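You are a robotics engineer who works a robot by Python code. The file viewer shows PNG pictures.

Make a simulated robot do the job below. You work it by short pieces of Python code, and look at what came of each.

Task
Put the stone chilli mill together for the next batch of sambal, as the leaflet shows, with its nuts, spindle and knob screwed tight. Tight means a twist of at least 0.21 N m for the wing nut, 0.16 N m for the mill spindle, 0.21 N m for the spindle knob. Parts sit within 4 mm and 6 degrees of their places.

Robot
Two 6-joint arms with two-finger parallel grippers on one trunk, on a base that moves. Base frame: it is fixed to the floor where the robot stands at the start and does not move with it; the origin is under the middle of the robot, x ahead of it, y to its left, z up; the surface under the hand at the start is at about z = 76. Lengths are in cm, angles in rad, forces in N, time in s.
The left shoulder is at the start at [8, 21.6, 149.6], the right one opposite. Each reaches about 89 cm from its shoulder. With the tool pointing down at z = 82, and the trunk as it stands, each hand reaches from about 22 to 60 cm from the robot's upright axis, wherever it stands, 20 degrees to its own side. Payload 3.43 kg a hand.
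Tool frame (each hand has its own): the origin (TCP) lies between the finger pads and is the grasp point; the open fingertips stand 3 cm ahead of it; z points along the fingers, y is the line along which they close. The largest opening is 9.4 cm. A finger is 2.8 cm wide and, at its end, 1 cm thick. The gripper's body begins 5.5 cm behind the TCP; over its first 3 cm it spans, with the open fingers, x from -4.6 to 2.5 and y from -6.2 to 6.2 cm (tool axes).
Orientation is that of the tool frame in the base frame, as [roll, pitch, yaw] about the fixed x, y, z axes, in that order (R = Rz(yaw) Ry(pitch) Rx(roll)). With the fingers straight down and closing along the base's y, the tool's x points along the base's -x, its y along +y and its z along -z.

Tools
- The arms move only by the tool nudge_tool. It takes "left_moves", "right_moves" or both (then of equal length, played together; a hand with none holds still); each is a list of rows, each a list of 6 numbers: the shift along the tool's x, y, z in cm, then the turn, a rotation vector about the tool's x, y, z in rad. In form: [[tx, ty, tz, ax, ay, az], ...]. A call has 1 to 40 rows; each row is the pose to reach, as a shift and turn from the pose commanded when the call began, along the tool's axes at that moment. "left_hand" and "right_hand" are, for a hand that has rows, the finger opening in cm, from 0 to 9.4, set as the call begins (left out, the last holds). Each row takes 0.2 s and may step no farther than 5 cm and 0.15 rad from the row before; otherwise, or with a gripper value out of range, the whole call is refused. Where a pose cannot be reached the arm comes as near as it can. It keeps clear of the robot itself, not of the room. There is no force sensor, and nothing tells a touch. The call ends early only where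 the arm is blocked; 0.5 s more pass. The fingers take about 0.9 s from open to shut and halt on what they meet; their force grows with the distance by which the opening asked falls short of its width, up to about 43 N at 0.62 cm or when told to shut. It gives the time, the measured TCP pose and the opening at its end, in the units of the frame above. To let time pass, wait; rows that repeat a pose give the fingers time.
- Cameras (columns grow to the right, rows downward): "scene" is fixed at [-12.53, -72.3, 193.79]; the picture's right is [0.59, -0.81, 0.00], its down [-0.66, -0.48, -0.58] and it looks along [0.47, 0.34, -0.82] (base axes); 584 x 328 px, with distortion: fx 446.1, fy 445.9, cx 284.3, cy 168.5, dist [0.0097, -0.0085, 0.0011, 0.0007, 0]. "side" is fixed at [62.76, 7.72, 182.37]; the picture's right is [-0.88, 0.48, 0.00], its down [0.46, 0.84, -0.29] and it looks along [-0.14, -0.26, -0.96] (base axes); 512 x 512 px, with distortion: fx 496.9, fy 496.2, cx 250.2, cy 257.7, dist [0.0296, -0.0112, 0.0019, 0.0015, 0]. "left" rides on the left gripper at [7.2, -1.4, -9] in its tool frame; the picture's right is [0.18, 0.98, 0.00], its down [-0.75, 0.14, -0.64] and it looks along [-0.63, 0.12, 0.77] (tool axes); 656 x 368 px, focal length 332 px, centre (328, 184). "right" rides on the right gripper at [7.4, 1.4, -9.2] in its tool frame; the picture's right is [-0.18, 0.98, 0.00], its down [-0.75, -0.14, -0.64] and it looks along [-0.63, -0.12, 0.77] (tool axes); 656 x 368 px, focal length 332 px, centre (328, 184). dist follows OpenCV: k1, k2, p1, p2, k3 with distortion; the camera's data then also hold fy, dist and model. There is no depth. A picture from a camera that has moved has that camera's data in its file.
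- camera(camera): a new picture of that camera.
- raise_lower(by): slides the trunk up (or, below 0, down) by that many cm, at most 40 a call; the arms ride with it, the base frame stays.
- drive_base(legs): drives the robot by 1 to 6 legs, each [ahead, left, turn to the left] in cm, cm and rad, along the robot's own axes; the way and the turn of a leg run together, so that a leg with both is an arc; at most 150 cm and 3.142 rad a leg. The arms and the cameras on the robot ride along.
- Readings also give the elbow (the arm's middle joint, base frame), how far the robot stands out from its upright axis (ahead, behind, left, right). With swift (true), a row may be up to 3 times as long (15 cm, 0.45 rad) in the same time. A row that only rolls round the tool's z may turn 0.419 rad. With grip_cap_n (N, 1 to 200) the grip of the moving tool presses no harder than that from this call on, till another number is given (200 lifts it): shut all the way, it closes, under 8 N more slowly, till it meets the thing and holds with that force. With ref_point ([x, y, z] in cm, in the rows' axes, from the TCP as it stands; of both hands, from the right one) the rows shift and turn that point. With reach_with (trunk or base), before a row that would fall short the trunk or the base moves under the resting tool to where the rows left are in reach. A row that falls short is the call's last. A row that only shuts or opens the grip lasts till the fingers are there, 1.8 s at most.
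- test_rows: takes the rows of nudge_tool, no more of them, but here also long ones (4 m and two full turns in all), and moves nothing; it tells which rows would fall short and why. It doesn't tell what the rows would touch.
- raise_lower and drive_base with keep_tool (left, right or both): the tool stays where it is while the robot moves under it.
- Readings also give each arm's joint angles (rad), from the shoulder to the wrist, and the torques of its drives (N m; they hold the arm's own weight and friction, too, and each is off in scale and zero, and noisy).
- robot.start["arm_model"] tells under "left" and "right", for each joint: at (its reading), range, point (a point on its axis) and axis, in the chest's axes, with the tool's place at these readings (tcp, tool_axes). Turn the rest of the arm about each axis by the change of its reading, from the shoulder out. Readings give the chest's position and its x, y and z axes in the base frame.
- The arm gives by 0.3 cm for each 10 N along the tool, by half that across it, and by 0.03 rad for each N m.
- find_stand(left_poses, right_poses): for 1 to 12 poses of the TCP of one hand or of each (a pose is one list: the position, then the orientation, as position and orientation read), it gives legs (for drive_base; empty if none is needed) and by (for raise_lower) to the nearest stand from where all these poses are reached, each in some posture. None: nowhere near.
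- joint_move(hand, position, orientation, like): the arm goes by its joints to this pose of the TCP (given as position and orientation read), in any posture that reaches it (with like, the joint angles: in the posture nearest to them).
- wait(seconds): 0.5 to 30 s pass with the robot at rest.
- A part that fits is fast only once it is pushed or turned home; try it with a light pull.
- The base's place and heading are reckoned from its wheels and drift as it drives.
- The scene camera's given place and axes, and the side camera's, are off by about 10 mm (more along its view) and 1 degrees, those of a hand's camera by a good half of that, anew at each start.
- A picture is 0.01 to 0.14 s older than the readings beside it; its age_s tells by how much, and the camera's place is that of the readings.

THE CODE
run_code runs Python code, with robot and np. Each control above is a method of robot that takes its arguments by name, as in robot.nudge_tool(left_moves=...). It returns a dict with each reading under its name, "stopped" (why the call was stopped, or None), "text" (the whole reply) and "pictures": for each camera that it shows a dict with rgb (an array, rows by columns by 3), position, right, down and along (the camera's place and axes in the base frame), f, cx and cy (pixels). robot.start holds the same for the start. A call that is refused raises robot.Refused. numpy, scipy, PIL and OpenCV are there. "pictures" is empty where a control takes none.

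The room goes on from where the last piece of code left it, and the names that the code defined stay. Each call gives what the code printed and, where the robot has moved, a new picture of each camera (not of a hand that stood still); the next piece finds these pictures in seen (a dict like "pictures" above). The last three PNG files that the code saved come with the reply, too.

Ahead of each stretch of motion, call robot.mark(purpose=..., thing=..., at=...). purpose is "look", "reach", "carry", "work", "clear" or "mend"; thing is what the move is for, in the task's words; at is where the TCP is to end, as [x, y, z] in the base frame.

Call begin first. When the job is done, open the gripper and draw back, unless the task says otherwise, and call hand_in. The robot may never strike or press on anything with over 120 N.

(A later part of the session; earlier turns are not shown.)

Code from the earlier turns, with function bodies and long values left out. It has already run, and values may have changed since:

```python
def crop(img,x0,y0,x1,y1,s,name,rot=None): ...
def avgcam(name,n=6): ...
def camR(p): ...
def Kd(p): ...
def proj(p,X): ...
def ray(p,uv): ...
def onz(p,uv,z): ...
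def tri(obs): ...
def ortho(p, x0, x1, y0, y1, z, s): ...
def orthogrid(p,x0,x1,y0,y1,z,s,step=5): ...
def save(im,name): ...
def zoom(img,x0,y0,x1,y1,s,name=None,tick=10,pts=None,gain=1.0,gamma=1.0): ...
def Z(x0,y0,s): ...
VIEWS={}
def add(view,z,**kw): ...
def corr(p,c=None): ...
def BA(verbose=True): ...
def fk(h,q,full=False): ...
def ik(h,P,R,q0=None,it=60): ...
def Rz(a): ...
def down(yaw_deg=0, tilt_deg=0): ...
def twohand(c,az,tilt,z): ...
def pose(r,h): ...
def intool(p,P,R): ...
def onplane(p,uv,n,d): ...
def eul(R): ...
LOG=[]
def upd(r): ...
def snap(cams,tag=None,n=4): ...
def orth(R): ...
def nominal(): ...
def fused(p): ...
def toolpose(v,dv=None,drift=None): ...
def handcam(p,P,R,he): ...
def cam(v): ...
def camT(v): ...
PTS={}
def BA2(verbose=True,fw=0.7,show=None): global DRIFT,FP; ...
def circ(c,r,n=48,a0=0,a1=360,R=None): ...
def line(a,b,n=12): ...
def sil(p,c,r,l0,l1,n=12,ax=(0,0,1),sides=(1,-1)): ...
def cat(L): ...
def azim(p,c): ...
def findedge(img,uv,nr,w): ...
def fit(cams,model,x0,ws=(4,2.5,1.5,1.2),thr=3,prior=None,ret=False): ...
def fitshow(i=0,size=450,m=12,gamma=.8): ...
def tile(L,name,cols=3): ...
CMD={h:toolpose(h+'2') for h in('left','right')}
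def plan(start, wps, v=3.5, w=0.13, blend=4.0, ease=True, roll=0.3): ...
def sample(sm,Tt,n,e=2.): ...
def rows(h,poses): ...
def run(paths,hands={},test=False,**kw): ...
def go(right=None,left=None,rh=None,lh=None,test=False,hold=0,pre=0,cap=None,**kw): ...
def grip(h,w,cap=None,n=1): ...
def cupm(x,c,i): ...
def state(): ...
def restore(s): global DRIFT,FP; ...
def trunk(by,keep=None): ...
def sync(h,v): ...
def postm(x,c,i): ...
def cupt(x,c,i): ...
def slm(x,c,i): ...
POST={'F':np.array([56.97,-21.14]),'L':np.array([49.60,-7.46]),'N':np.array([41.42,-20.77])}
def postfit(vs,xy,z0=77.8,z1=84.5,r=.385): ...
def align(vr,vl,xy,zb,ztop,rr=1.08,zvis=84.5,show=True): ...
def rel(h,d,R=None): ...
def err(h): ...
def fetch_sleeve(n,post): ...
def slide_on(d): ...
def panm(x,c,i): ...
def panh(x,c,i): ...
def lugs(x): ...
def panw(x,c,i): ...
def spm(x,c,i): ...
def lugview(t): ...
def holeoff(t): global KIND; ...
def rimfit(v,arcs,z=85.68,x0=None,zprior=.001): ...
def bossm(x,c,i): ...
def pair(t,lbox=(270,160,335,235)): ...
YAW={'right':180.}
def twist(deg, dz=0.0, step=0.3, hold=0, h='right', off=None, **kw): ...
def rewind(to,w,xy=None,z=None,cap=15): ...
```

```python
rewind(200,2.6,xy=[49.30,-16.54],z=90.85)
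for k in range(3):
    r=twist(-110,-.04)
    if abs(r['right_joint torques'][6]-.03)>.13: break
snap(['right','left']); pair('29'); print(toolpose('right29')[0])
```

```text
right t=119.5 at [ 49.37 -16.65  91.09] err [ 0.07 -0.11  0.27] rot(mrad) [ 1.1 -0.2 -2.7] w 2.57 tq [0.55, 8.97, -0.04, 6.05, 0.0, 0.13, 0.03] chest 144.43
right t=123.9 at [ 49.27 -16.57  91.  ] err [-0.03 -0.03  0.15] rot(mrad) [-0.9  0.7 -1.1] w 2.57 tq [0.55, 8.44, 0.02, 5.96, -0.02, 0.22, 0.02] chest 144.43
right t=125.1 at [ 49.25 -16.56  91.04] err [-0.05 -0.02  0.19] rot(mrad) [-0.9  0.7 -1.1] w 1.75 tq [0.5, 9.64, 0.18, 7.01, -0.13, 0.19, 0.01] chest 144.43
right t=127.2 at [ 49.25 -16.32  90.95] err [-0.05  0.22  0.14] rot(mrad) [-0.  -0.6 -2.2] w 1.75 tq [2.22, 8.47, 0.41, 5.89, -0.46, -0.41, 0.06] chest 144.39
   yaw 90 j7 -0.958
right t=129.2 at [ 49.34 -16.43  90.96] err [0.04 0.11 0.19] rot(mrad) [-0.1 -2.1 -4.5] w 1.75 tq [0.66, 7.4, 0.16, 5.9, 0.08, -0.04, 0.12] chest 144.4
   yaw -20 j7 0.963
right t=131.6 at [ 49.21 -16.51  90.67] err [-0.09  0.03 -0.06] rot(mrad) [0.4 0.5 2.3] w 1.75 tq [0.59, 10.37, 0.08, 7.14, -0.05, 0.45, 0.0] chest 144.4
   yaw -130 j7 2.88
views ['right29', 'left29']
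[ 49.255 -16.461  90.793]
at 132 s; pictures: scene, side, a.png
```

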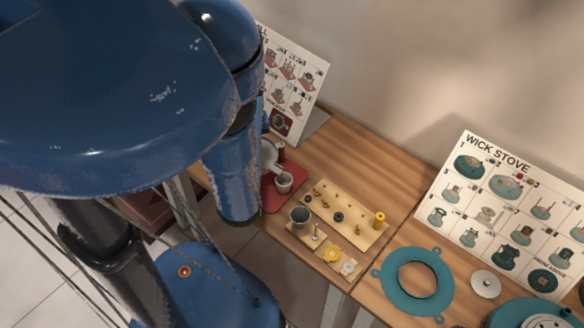

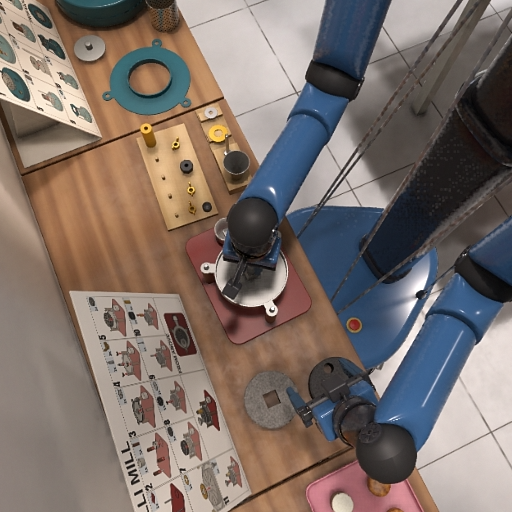

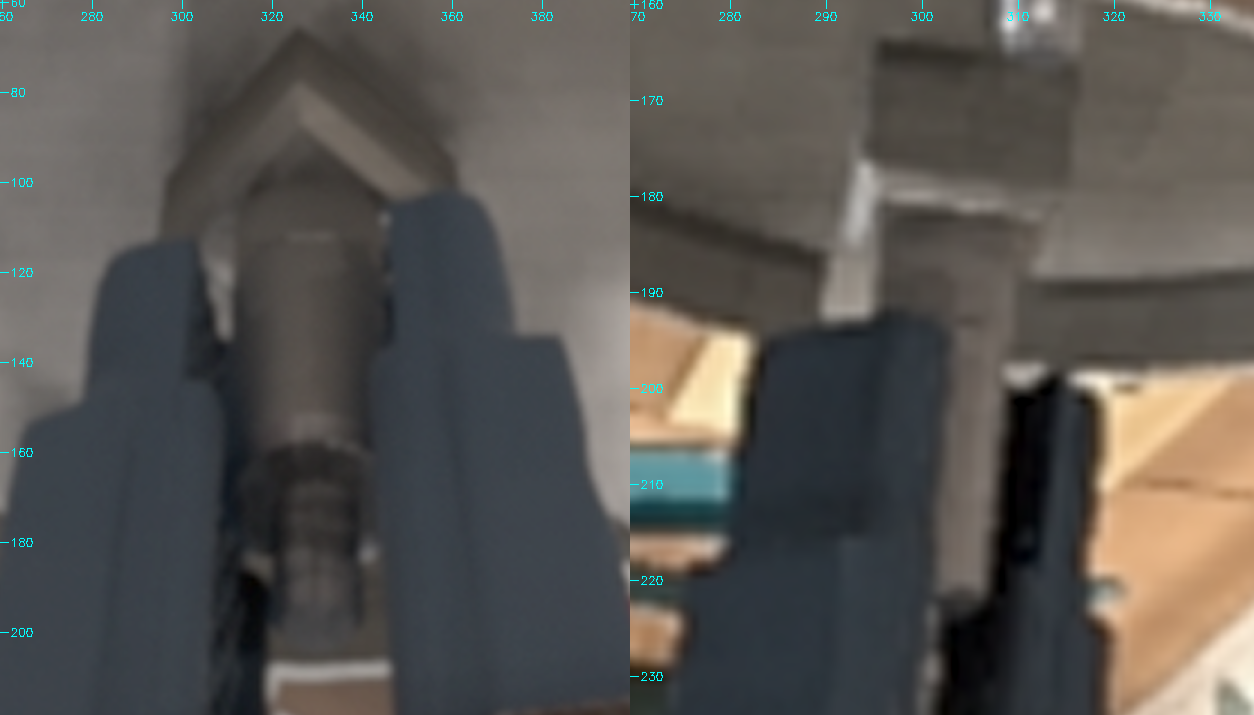

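```python
rewind(200,2.6,xy=[49.32,-16.50],z=90.75)
for k in range(4):
    r=twist(-82.5,-.02)
    if abs(r['right_joint torques'][6]-.03)>.13: break
snap(['right','left']); pair('30'); print(toolpose('right30')[0])
```

```text
right t=133.0 at [ 49.21 -16.54  90.66] err [-0.09  0.   -0.07] rot(mrad) [0.4 0.5 2.3] w 2.56 tq [0.29, 8.39, 0.44, 6.41, -0.02, 0.21, -0.04] chest 144.4
right t=136.6 at [ 49.23 -16.47  90.64] err [-0.09  0.03 -0.11] rot(mrad) [-5.3  1.2  3.9] w 2.56 tq [0.19, 9.27, 0.19, 5.89, -0.04, 0.19, 0.03] chest 144.4
right t=137.7 at [ 49.21 -16.34  90.8 ] err [-0.11  0.16  0.05] rot(mrad) [-6.3  0.9  4.9] w 1.79 tq [0.63, 8.77, 0.17, 5.93, -0.12, 0.14, 0.03] chest 144.4
right t=139.3 at [ 49.23 -16.35  90.77] err [-0.09  0.15  0.04] rot(mrad) [ 0.2  1.9 -3.2] w 1.79 tq [0.22, 8.41, 0.24, 5.83, -0.24, 0.06, 0.09] chest 144.4
   yaw 117.5 j7 -1.436
right t=140.8 at [ 49.27 -16.55  90.82] err [-0.05 -0.05  0.11] rot(mrad) [-0.9  0.6 -2.3] w 1.79 tq [0.73, 8.08, 0.04, 6.2, -0.09, 0.14, 0.11] chest 144.4
   yaw 35.0 j7 0.003
right t=142.5 at [ 49.24 -16.5   90.84] err [-0.08  0.    0.15] rot(mrad) [ 0.4 -0.4  2.4] w 1.79 tq [1.79, 7.1, 0.35, 5.85, -0.45, -0.43, 0.18] chest 144.25
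   yaw -47.5 j7 1.44
views ['right30', 'left30']
[ 49.294 -16.449  90.82 ]
at 143 s; pictures: scene, right, side, a.png
```

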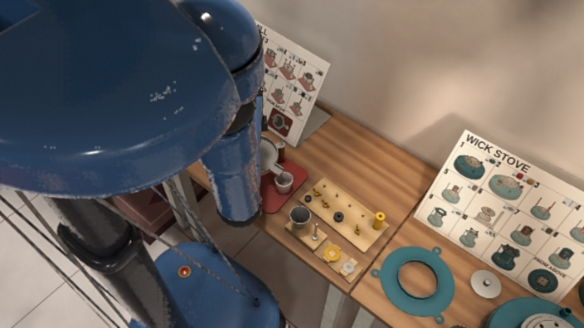

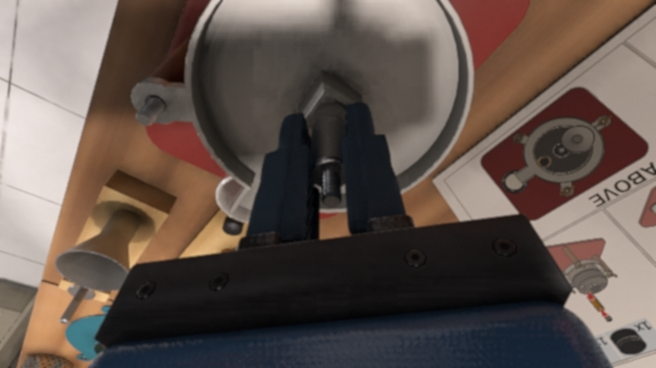

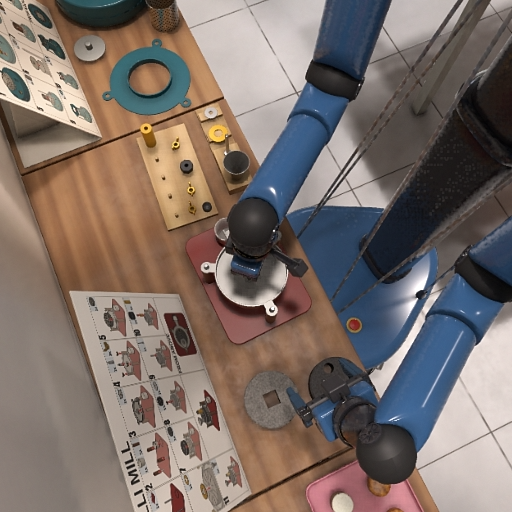

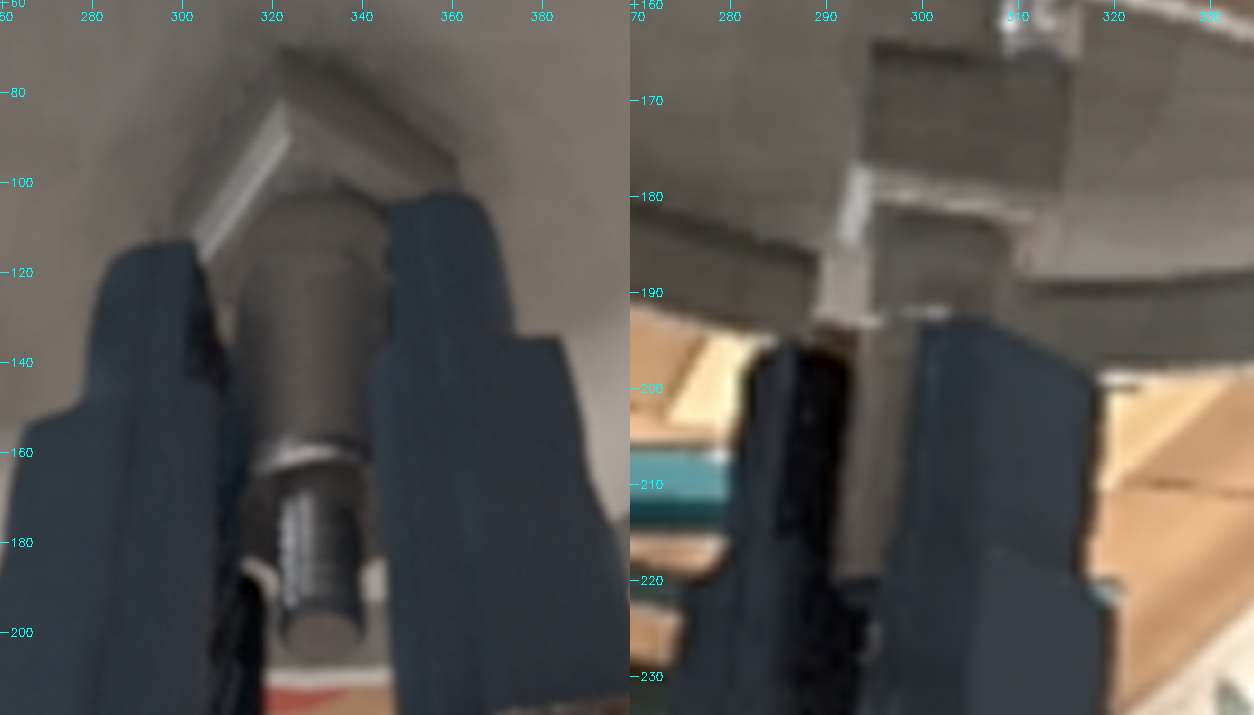

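```python
t7=np.array([l['right_joint torques'][6] for l in LOG if 'right_joint torques' in l]); print(len(t7),t7[:35].mean(),t7[:35].std())
grip('right',0,cap=32)
r=twist(-20,0,step=.12)
r=twist(-20,0,step=.12)
```

```text
73 0.02142857142857143 0.03993872858287212
right t=142.8 at [ 49.24 -16.5   90.84] err [-0.08  0.    0.15] rot(mrad) [ 1.1 -1.2  2.4] w 1.73 tq [1.9, 6.59, 0.2, 6.31, -0.48, -0.42, 0.13] chest 144.25
right t=143.9 at [ 49.28 -16.5   90.82] err [-0.04  0.    0.13] rot(mrad) [-0.8 -3.2 10.5] w 1.76 tq [1.81, 6.57, 0.16, 5.16, -0.47, -0.46, 0.27] chest 144.25
   yaw -67.5 j7 1.78
right t=145.0 at [ 49.31 -16.56  90.81] err [-0.01 -0.06  0.12] rot(mrad) [-1.   0.5  5.6] w 1.73 tq [0.76, 8.1, 0.07, 5.71, -0.04, -0.06, 0.21] chest 144.42
   yaw -87.5 j7 2.133
at 145 s; pictures: scene, right, side
```

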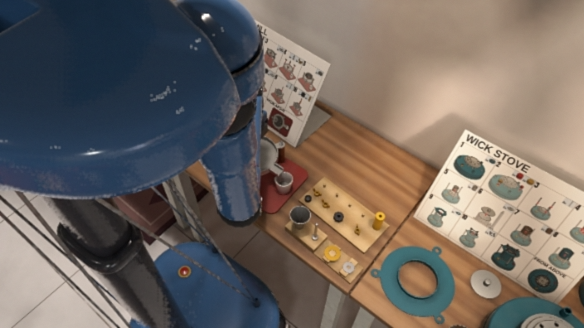

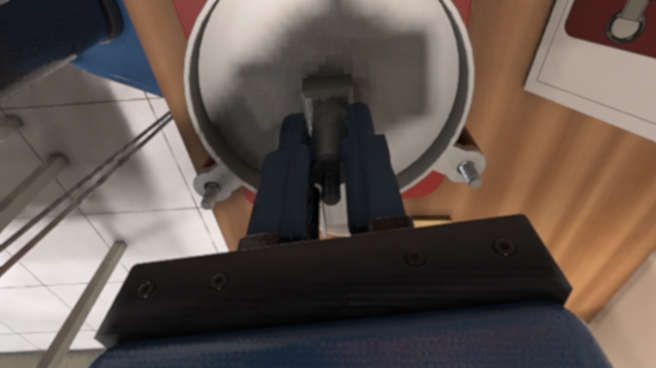

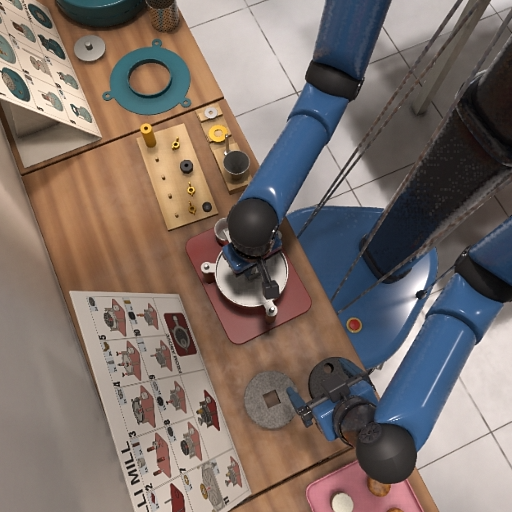

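```python
r=run({'right':[CMD['right']]*2},{'right':0},grip_cap_n=200)
r=twist(-25,0,step=.12)
r=upd(robot.wait(seconds=.5)); print(r['right_joint torques'])
snap(['right','left']); pair('31')
def nutm(x,c,i):
    C=np.r_[x[:2],0]; a=azim(c,C)
    return cat([circ(C+[0,0,x[2]],x[3],18),circ(C+[0,0,x[5]],x[4],10,a-55,a+55),circ(C+[0,0,x[2]],x[4],8,a+150,a+210)])
zoom(VIEWS['right6']['rgb'],95,125,225,185,10,'b.png',gamma=.8)
zoom(VIEWS['right0']['rgb'],250,40,460,90,6.5,'c.png',gamma=.8)
```

```text
right t=145.7 at [ 49.31 -16.57  90.81] err [-0.01 -0.07  0.12] rot(mrad) [-3.   0.5  5.6] w 1.74 tq [0.37, 8.31, 0.43, 6.36, -0.04, 0.21, 0.13] chest 144.42
right t=147.0 at [ 49.3  -16.53  90.81] err [-0.02 -0.03  0.12] rot(mrad) [-1.6  1.3 17.9] w 1.71 tq [0.58, 8.55, 0.36, 6.37, -0.12, 0.15, 0.43] chest 144.42
   yaw -112.5 j7 2.56
[0.71, 8.15, 0.19, 6.06, -0.14, 0.2, 0.35]
views ['right31', 'left31']
at 147 s; pictures: scene, right, side, a.png, b.png, c.png
```

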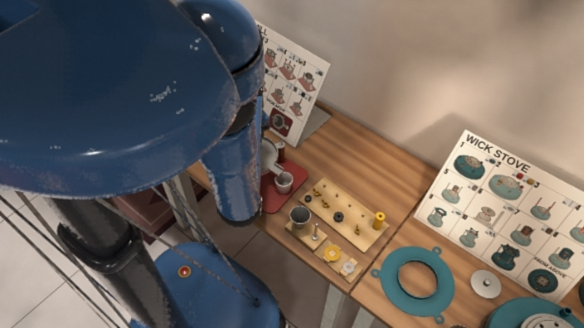

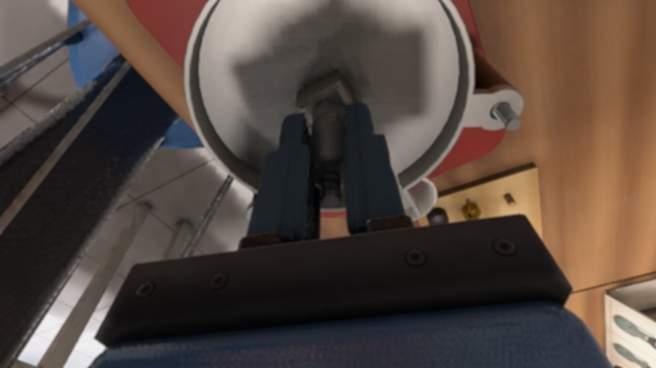

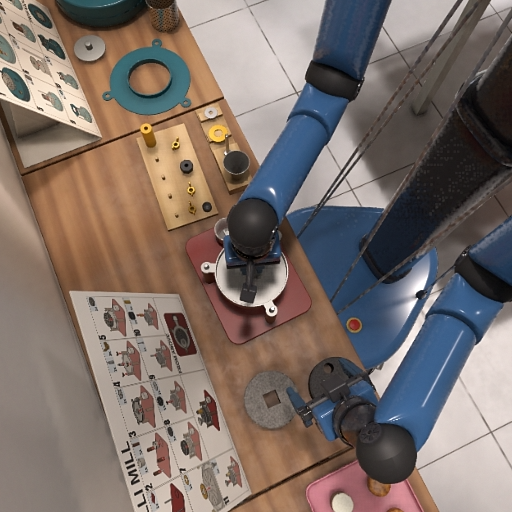

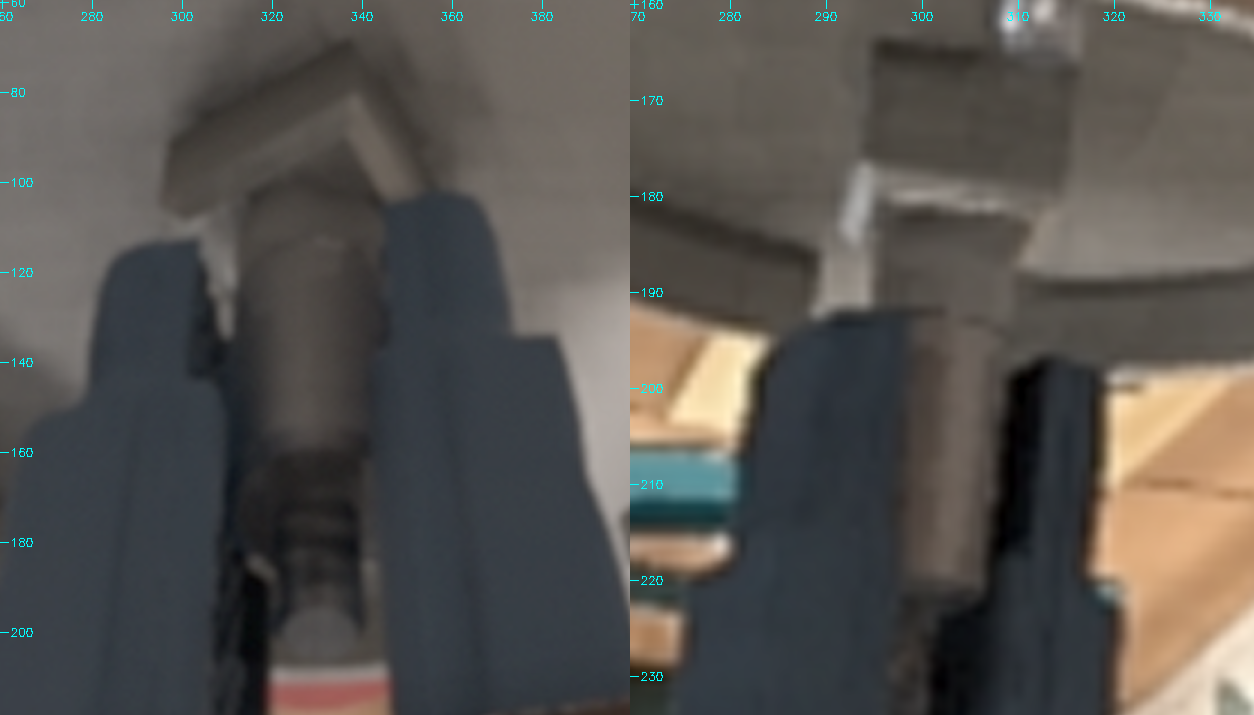

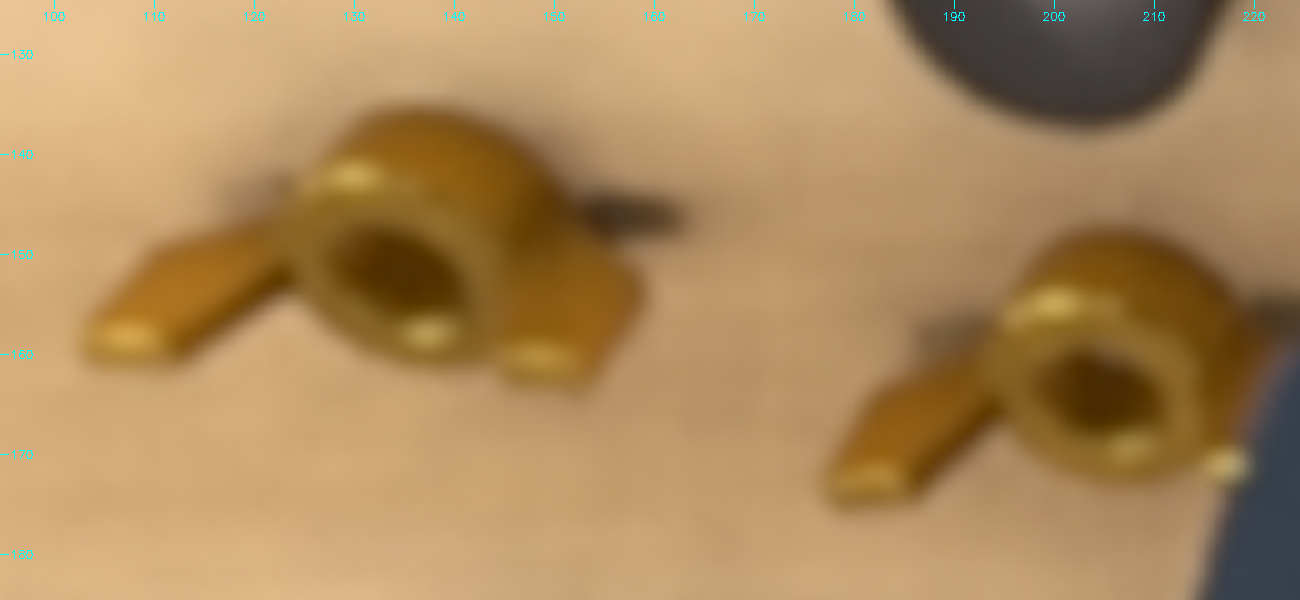

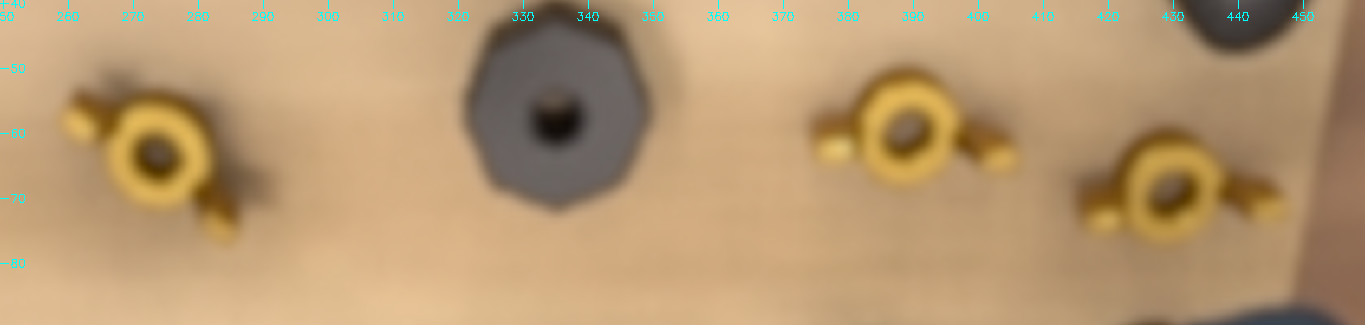

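```python
zz=Z(250,40,6.5); c=cam('right0'); z6=Z(95,125,10)
print('tip',tri([(c,zz(833,148)),(cam('right6'),z6(128,342))]),tri([(c,zz(1000,158)),(cam('right6'),z6(540,362))]))
NUT={}
for n,a,b in(('nut1',(1103,218),(1268,205)),('nut2',(833,148),(1000,158)),('nut3',(80,121),(222,229))):
    A,B=onz(c,[zz(*a),zz(*b)],78.9); d=B-A; NUT[n]=np.r_[PTS[n][:2],np.degrees(np.arctan2(d[1],d[0]))]; print(n,PTS[n],(A+B)/2,NUT[n][2],np.linalg.norm(d))
x=fit([cam('right6'),cam('right0')],nutm,[*PTS['nut2'][:2],77.9,.42,.87,76.85],ws=(1.5,1.)); print('hub',x,fit.info); ims=[fitshow(0),fitshow(1)]
def capm(x,c,i):
    C=np.r_[x[:2],0]; a=azim(c,C); return cat([circ(C+[0,0,x[2]],x[3],14,a+100,a+260),circ(C+[0,0,76.8],x[3],14,a-80,a+80)])
x0=onz(c,Z(205,0,5)(1180,184),77.5)
x=fit([cam('right6'),cam('right0'),cam('right11')],capm,[*x0[:2],78.2,1.05],ws=(3,1.5,1.)); print('cap',x,fit.info); CAP=x; ims+=[fitshow(i) for i in range(3)]
tile(ims,'a.png')
```

```text
tip (array([ 50.981, -42.995,  78.853]), [[0.0, 0.0], [-0.0, -0.0]]) (array([ 51.617, -40.381,  78.897]), [[-0.0, -0.1], [0.1, 0.1]])
nut1 [ 53.188 -37.396  77.875] [ 53.078 -37.44   78.9  ] 83.8325313507924 2.6625856748211976
nut2 [ 51.323 -41.682  77.923] [ 51.292 -41.69   78.9  ] 75.77907548628261 2.703125280929503
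nut3 [ 49.366 -53.826  77.949] [ 49.351 -53.812  78.9  ] 39.31537311406306 2.734457668694022
hub [ 51.332 -41.695  77.928   0.402   0.816  77.024] n=72/72 med=0.11
cap [ 50.025 -36.343  78.207   0.929] n=74/84 med=0.26
at 147 s; pictures: a.png
```

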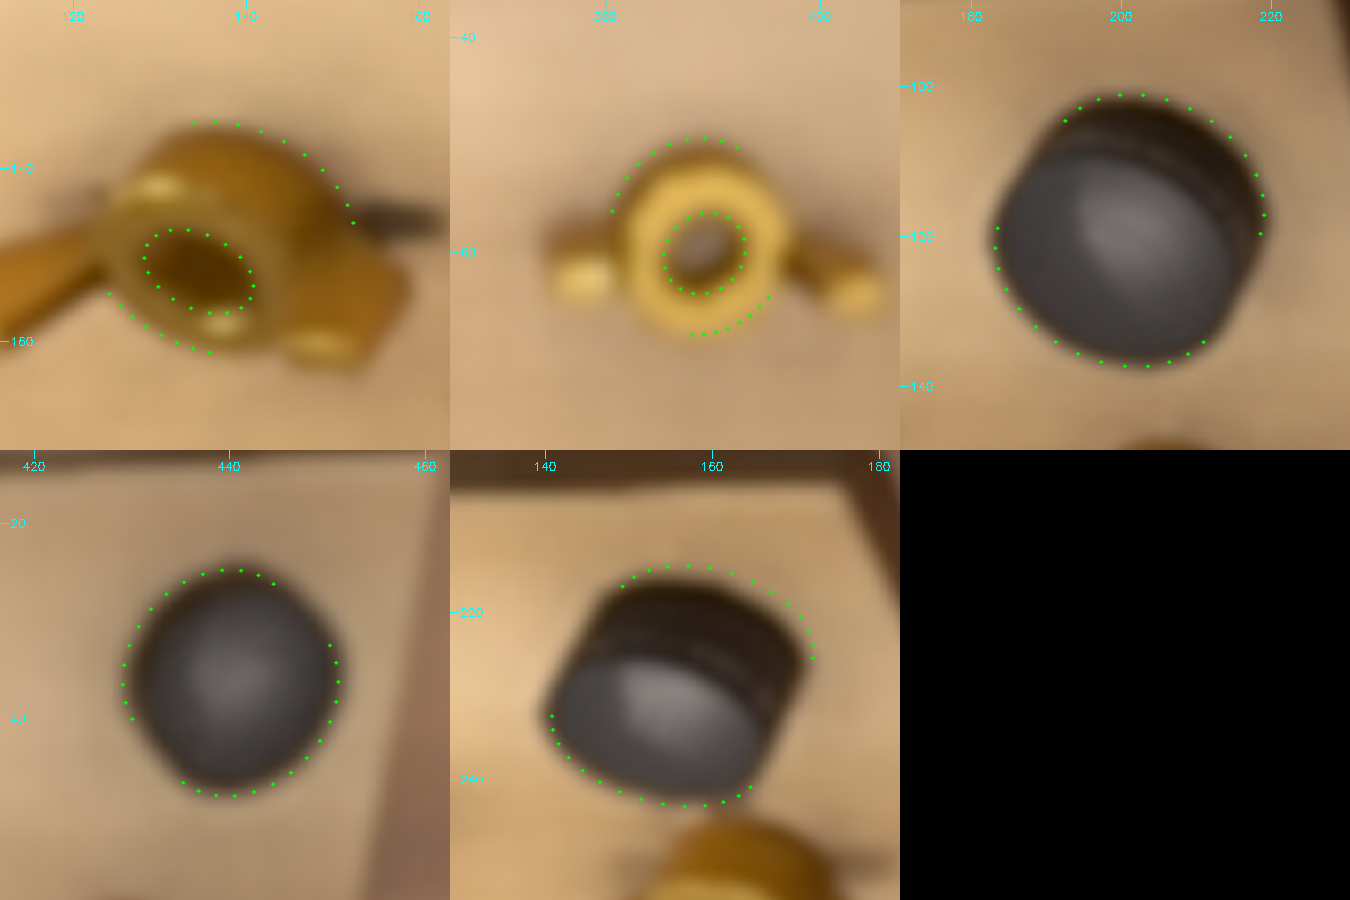

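```python
def yawpath(P0,y0,pts):
    # pts: [(P,yaw[,v])]; splits turns larger than 120 deg so that they go the meant way
    out=[]; P=np.array(P0,float); y=y0
    for q in pts:
        Q=np.array(q[0],float); k=int(np.ceil(abs(q[1]-y)/120)) or 1
        for j in range(1,k+1): out.append((P+(Q-P)*j/k,down(y+(q[1]-y)*j/k))+tuple(q[2:]))
        P,y=Q,q[1]
    return out
def goy(pts,**kw):
    wp=yawpath(CMD['right'][0],YAW['right'],pts); r=go(right=wp,**kw)
    if not kw.get('test'): YAW['right']=pts[-1][1]
    return r
P=CMD['right'][0]; n=NUT['nut2']
robot.mark(purpose='clear',thing='mill spindle',at=[P[0],P[1],96.6])
grip('right',2.6)
robot.mark(purpose='reach',thing='wing nut',at=[n[0],n[1],80.05])
goy([([P[0],P[1],96.8],YAW['right'],2.5),([50.3,-29,96.8],-35),([n[0],n[1],90],55),([n[0],n[1],84],n[2],2.2)],blend=1.2,w=.14)
snap(['right','left'])
zoom(VIEWS['right32']['rgb'],230,20,440,170,6,'a.png',gamma=.8)
zoom(VIEWS['left32']['rgb'],225,110,385,245,8,'b.png',gamma=.8)
```

```text
right t=148.2 at [ 49.13 -16.6   90.68] err [-0.19 -0.1  -0.01] rot(mrad) [-2.2  2.6  4.9] w 2.63 tq [0.3, 8.34, -0.07, 6.19, -0.04, 0.14, 0.07] chest 144.42
right t=154.4 at [ 51.28 -41.65  84.07] err [-0.043  0.032  0.07 ] rot(mrad) [2.6 6.1 1. ] w 2.63 tq [0.65, 6.21, 0.53, 6.22, -0.09, 0.16, 0.1] chest 144.42
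views ['right32', 'left32']
at 154 s; pictures: scene, right, side, a.png, b.png
```

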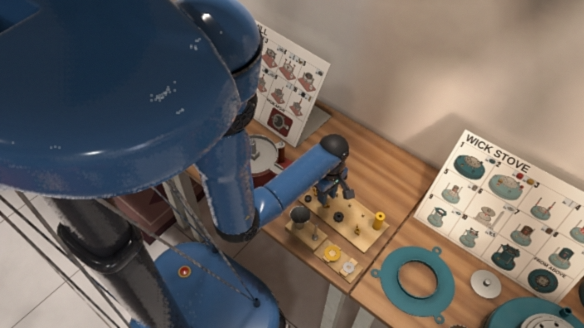

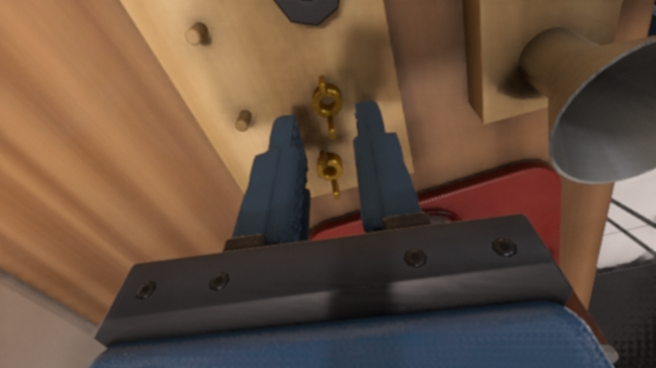

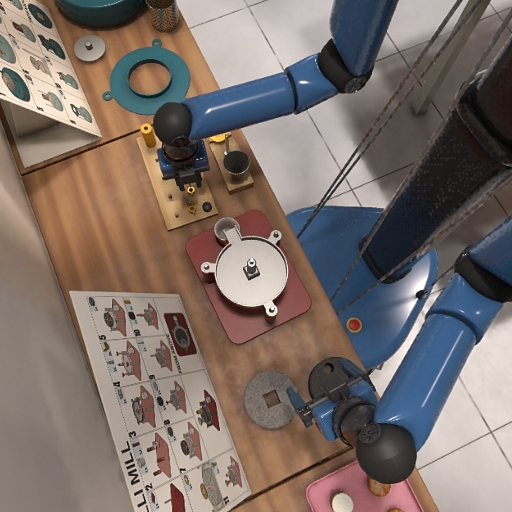

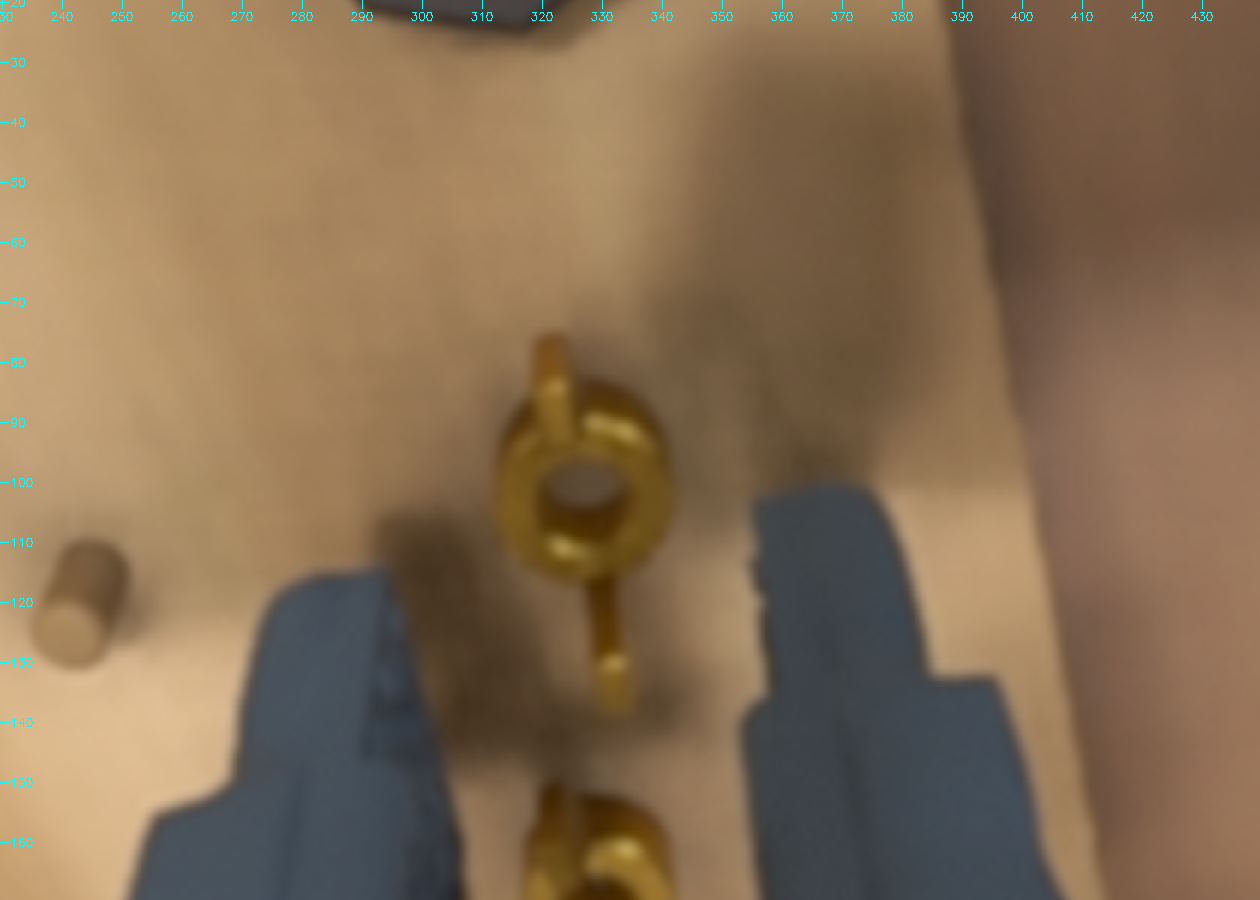

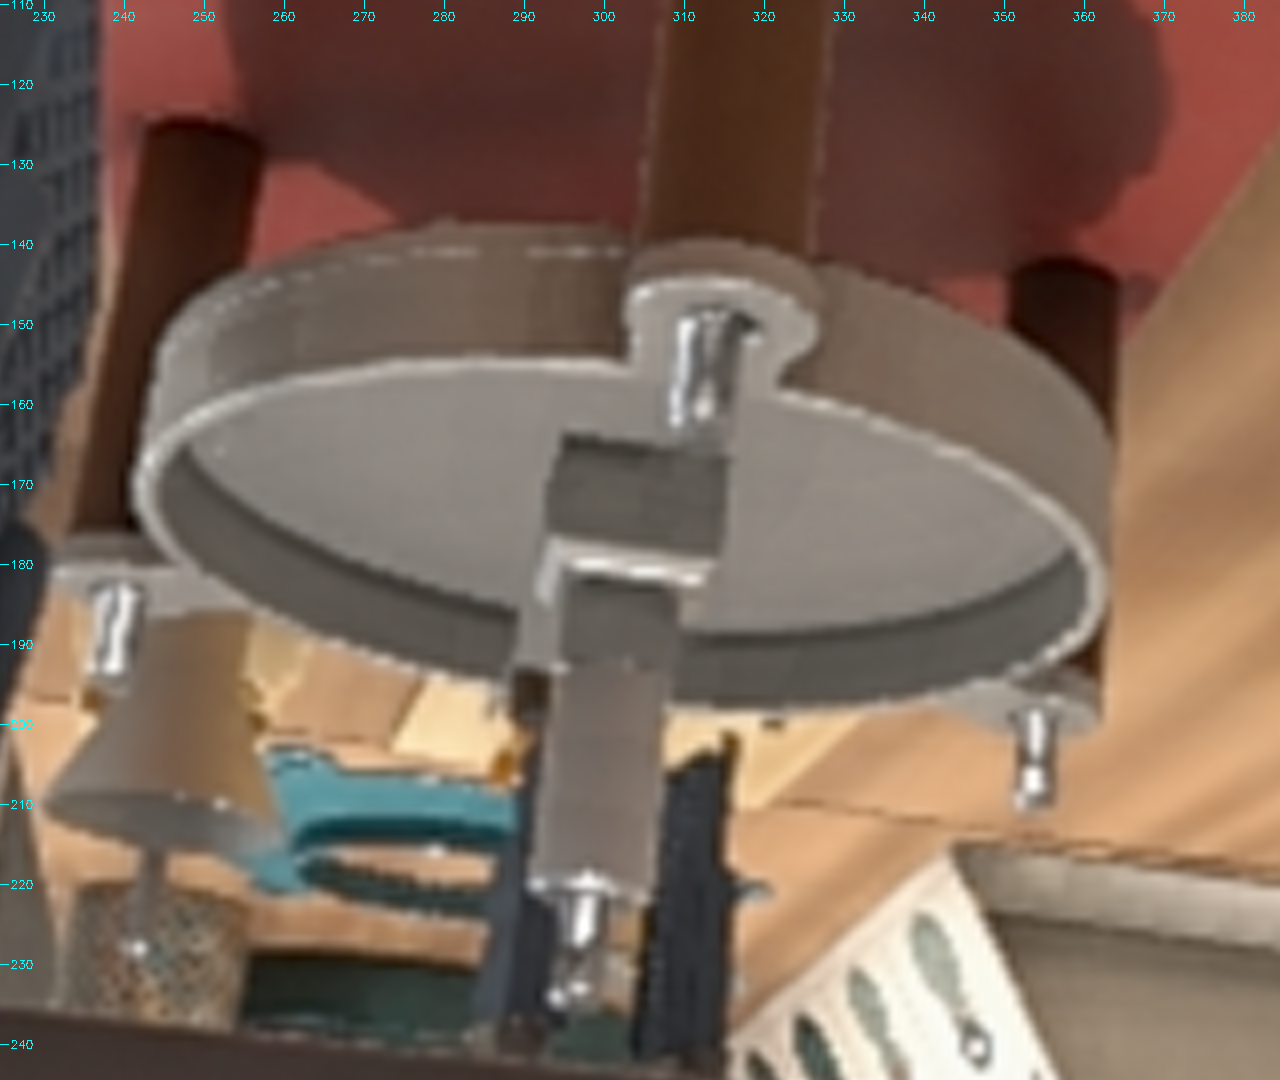

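```python
def hubtop(x,c,i):
    a=azim(c,x[:3]); return cat([circ(x[:3],x[3],10,a+35,a+160),circ(x[:3],x[3],10,a-160,a-35),circ(x[:3],x[4],14)])
def findnut(v,n):
    x=fit([cam(v)],hubtop,[*NUT[n][:2],77.92,.8,.4],ws=(3,1.5,1.),thr=1.5,prior=[1,1,.001,.03,.03]); P,R=toolpose(v); print(n,x,fit.info,'tool',P); save(fitshow(0),'b.png'); return x[:2]-P[:2]
def take_nut(n,d,post,y1=180):
    xy=CMD['right'][0][:2]+d; q=POST[post]; y0=YAW['right']
    goy([([*xy,80.02],y0,1.6)])
    grip('right',0,cap=20)
    robot.mark(purpose='carry',thing='wing nut',at=[q[0],q[1],89.3])
    via={'L':[([54.5,-31,94],y0+.45*(y1-y0)),([55.5,-15,94],y0+.9*(y1-y0))],'F':[([54.5,-31,93],y0+.7*(y1-y0))],'N':[([45,-30,93],y0+.7*(y1-y0))]}[post]
    goy([([*xy,87.5],y0+.1*(y1-y0))]+via+[([*q,93],y1),([*q,91.2],y1,1)],blend=2.5,w=.14)
    return snap(['right','left'])
d=findnut('right32','nut2'); print(d)
```

```text
nut2 [ 51.307 -41.78   77.92    0.846   0.424] n=33/34 med=0.16 tool [ 51.265 -41.715  84.093]
[ 0.042 -0.065]
at 154 s; pictures: b.png
```

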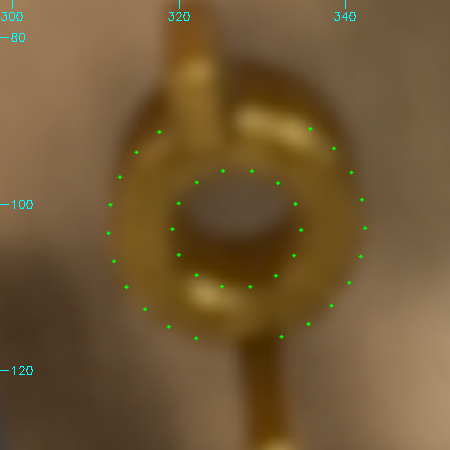

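```python
POST={'F':np.array([56.95,-21.14]),'L':np.array([49.55,-7.45]),'N':np.array([41.37,-20.75])}
vr,vl=take_nut('nut2',d*.8,'L')
zoom(VIEWS[vr]['rgb'],270,50,390,180,7,'a.png',gamma=.8)
zoom(VIEWS[vl]['rgb'],285,135,340,205,14,'b.png',gamma=.8)
```

```text
right t=155.8 at [ 51.3  -41.85  80.13] err [-0.056 -0.115  0.11 ] rot(mrad) [ 1.9  3.2 -4. ] w 2.63 tq [1.04, 6.4, -0.07, 6.34, -0.08, 0.21, 0.01] chest 144.42
right t=157.1 at [ 51.3  -41.74  80.13] err [-0.056 -0.005  0.11 ] rot(mrad) [1.4 5.4 5. ] w 1.6 tq [-0.01, 6.29, 0.18, 5.87, -0.07, 0.18, 0.04] chest 144.42
right t=161.4 at [49.35 -7.54 91.16] err [-0.2  -0.09 -0.04] rot(mrad) [-3.6  0.  -3. ] w 1.6 tq [0.55, 11.62, 0.32, 6.31, -0.1, 0.13, -0.04] chest 144.42
views ['right33', 'left33']
at 161 s; pictures: scene, right, side, a.png, b.png
```

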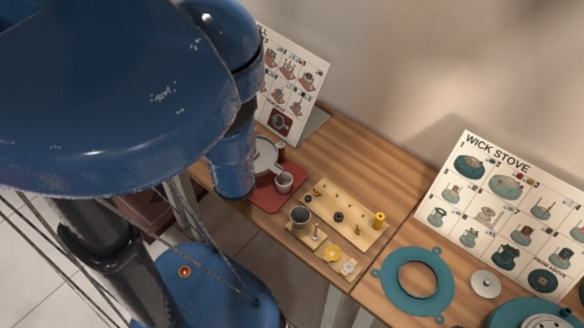

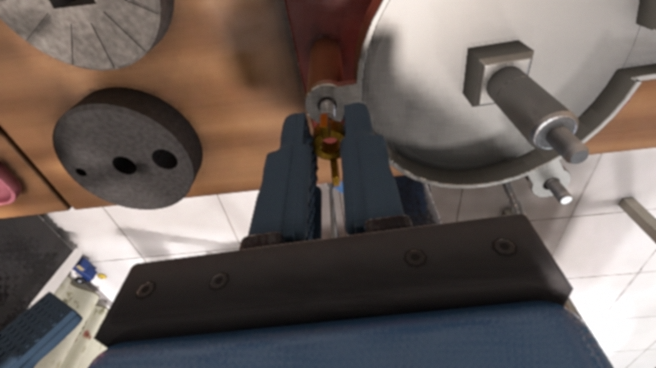

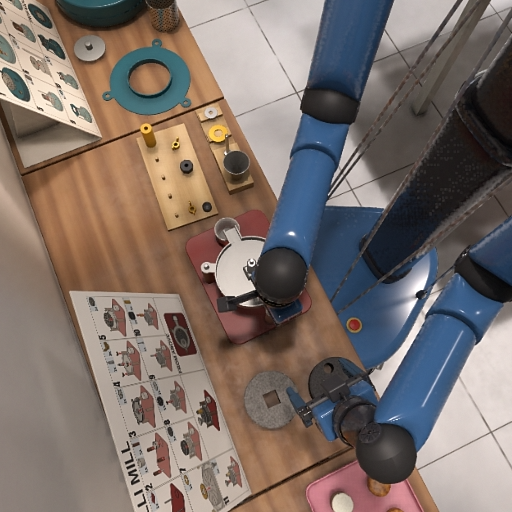

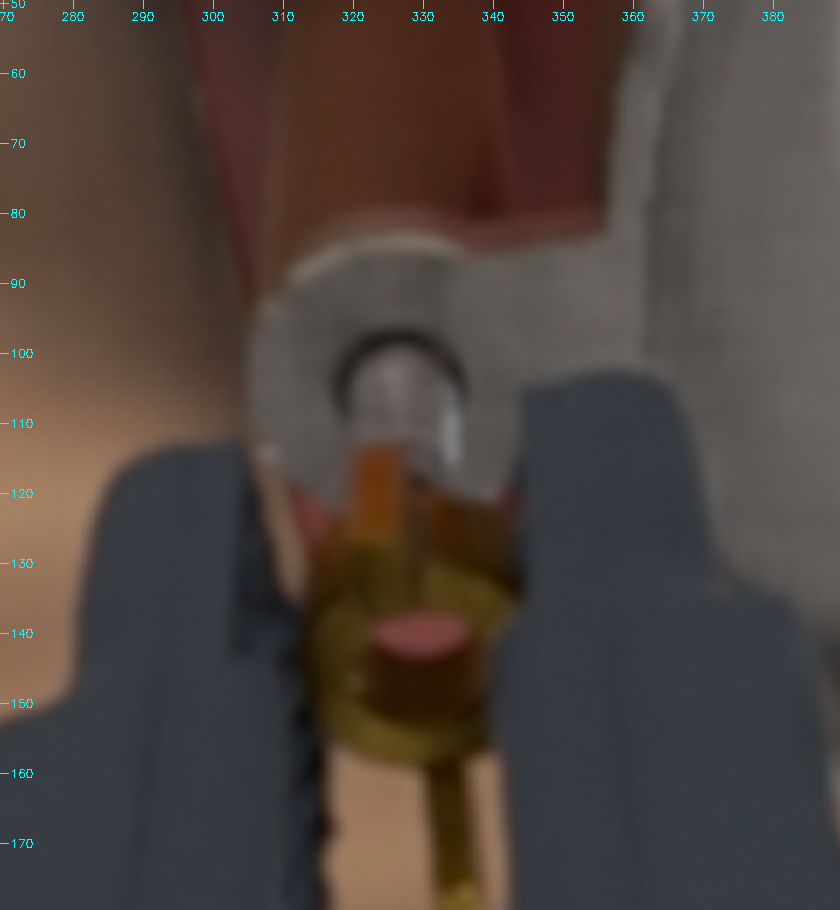

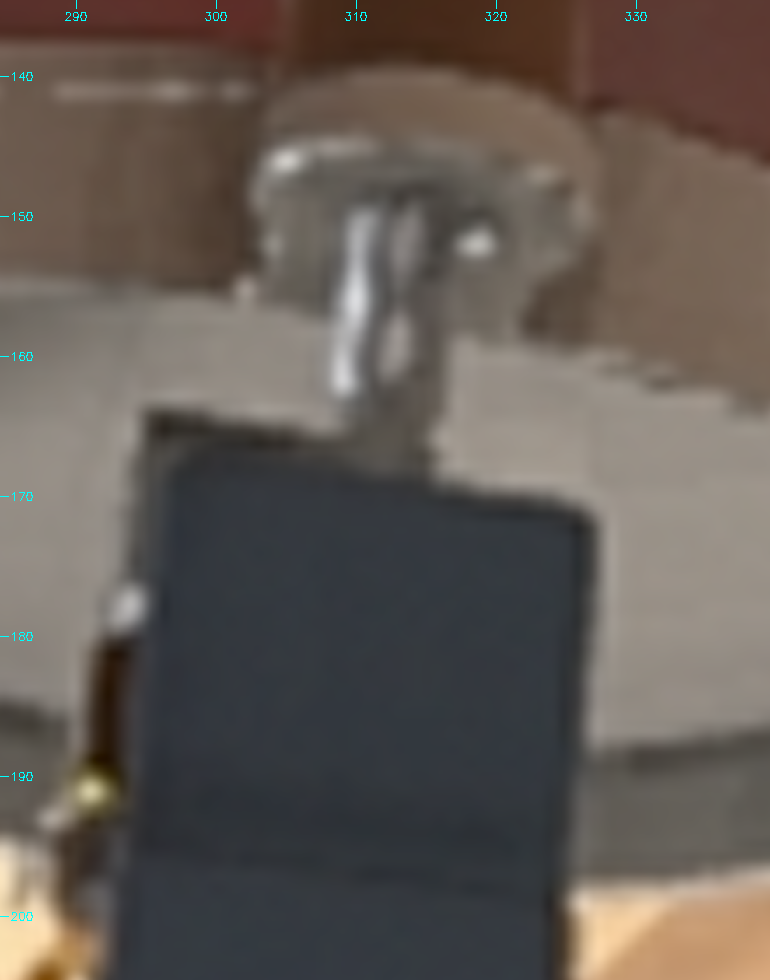

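```python
def nutalign(vr,vl,post,zt=2.2,side=True):
    P,R=toolpose(vr); cr,cl=cam(vr),cam(vl); q=POST[post]
    xn=fit([camT(vr)],lambda x,c,i:cat([circ(x[:3],x[4],16),circ(x[:3],x[3],6,195,250),circ(x[:3],x[3],4,140,160)]),[0,0,zt,.84,.42],ws=(3,1.5,1.),thr=1.2,prior=[1,1,.001,.02,.02]); ims=[fitshow(0,gamma=.6)]; print('nut in tool',xn,fit.info)
    a=azim(cr,np.r_[q,0])
    xp=fit([cr],lambda x,c,i:circ(np.r_[x[:2],85.68],x[2],20,a-75,a+75),[*q,.385],ws=(2.5,1.2,.8),thr=1.2,prior=[1,1,.002]); ims.append(fitshow(0,gamma=.6)); print('post (right)',xp,fit.info)
    N=P+R@np.r_[xn[:2],3.2]; print('tool',P,'nut',N,'-> move',xp[:2]-N[:2])
    fy=P[1]+.8+.8
    xf=fit([cl],lambda x,c,i:cat([line([x[0]+s*x[1],fy,P[2]-2.5],[x[0]+s*x[1],fy,P[2]-.7],10) for s in(1,-1)]),[P[0],1.37],ws=(2.5,1.5,1.),prior=[1,.1]); ims.append(fitshow(0)); print('finger (left)',xf,fit.info)
    xl=fit([cl],lambda x,c,i:sil(c,np.r_[x[:2],0],x[2],86.1,86.9,8),np.r_[q,.385],ws=(1.5,1.),prior=[1,.001,.02]); ims.append(fitshow(0)); print('post (left)',xl,fit.info,'-> move x',xl[0]-(xf[0]+(N[0]-P[0])))
    tile(ims,'a.png',2); return xn
xn=nutalign('right33','left33','L')
```

```text
nut in tool [-0.098 -0.002  2.2    0.8    0.462] n=21/26 med=0.11
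post (right) [49.59  -7.454  0.385] n=20/20 med=0.16
tool [49.423 -7.503 91.251] nut [49.323 -7.516 88.051] -> move [0.267 0.062]
finger (left) [49.412  1.453] n=17/20 med=0.15
post (left) [49.511 -7.45   0.376] n=16/16 med=0.22 -> move x 0.19853259186701422
at 161 s; pictures: a.png
```

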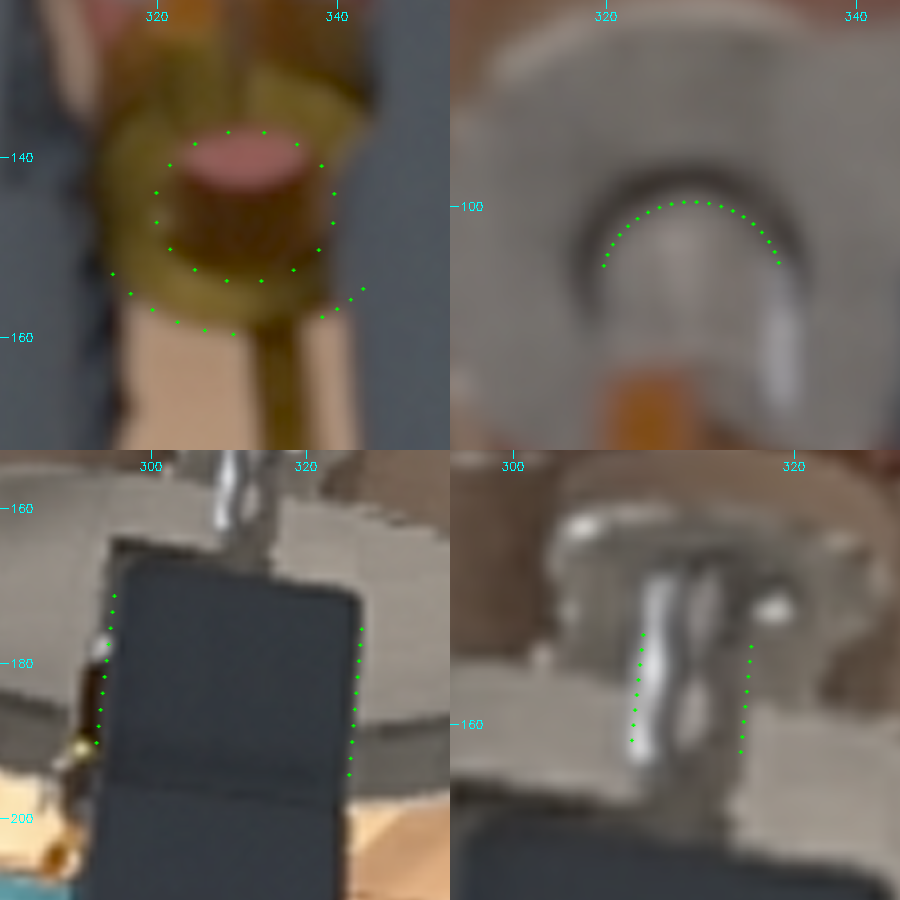

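```python
go(right=[rel('right',[.19,.06,-.35]),rel('right',[.19,.06,-1.4])],v=.35,blend=.1)
if err('right')[2]<.2: go(right=[rel('right',[0,0,-.65])],v=.3)
snap(['right','left']); pair('34',(280,125,345,200)); print(toolpose('right34')[0])
```

```text
right t=163.1 at [49.6  -7.4  89.74] err [-0.14 -0.01 -0.06] rot(mrad) [-3.6  0.  -3. ] w 1.6 tq [0.62, 11.88, 0.03, 6.6, -0.09, 0.32, 0.04] chest 144.42
right t=164.3 at [49.61 -7.38 89.19] err [-0.13  0.01  0.04] rot(mrad) [-3.6  0.  -3. ] w 1.6 tq [0.39, 11.92, 0.44, 6.49, -0.16, 0.38, 0.06] chest 144.42
views ['right34', 'left34']
[49.703 -7.374 89.25 ]
at 164 s; pictures: scene, right, side, a.png
```

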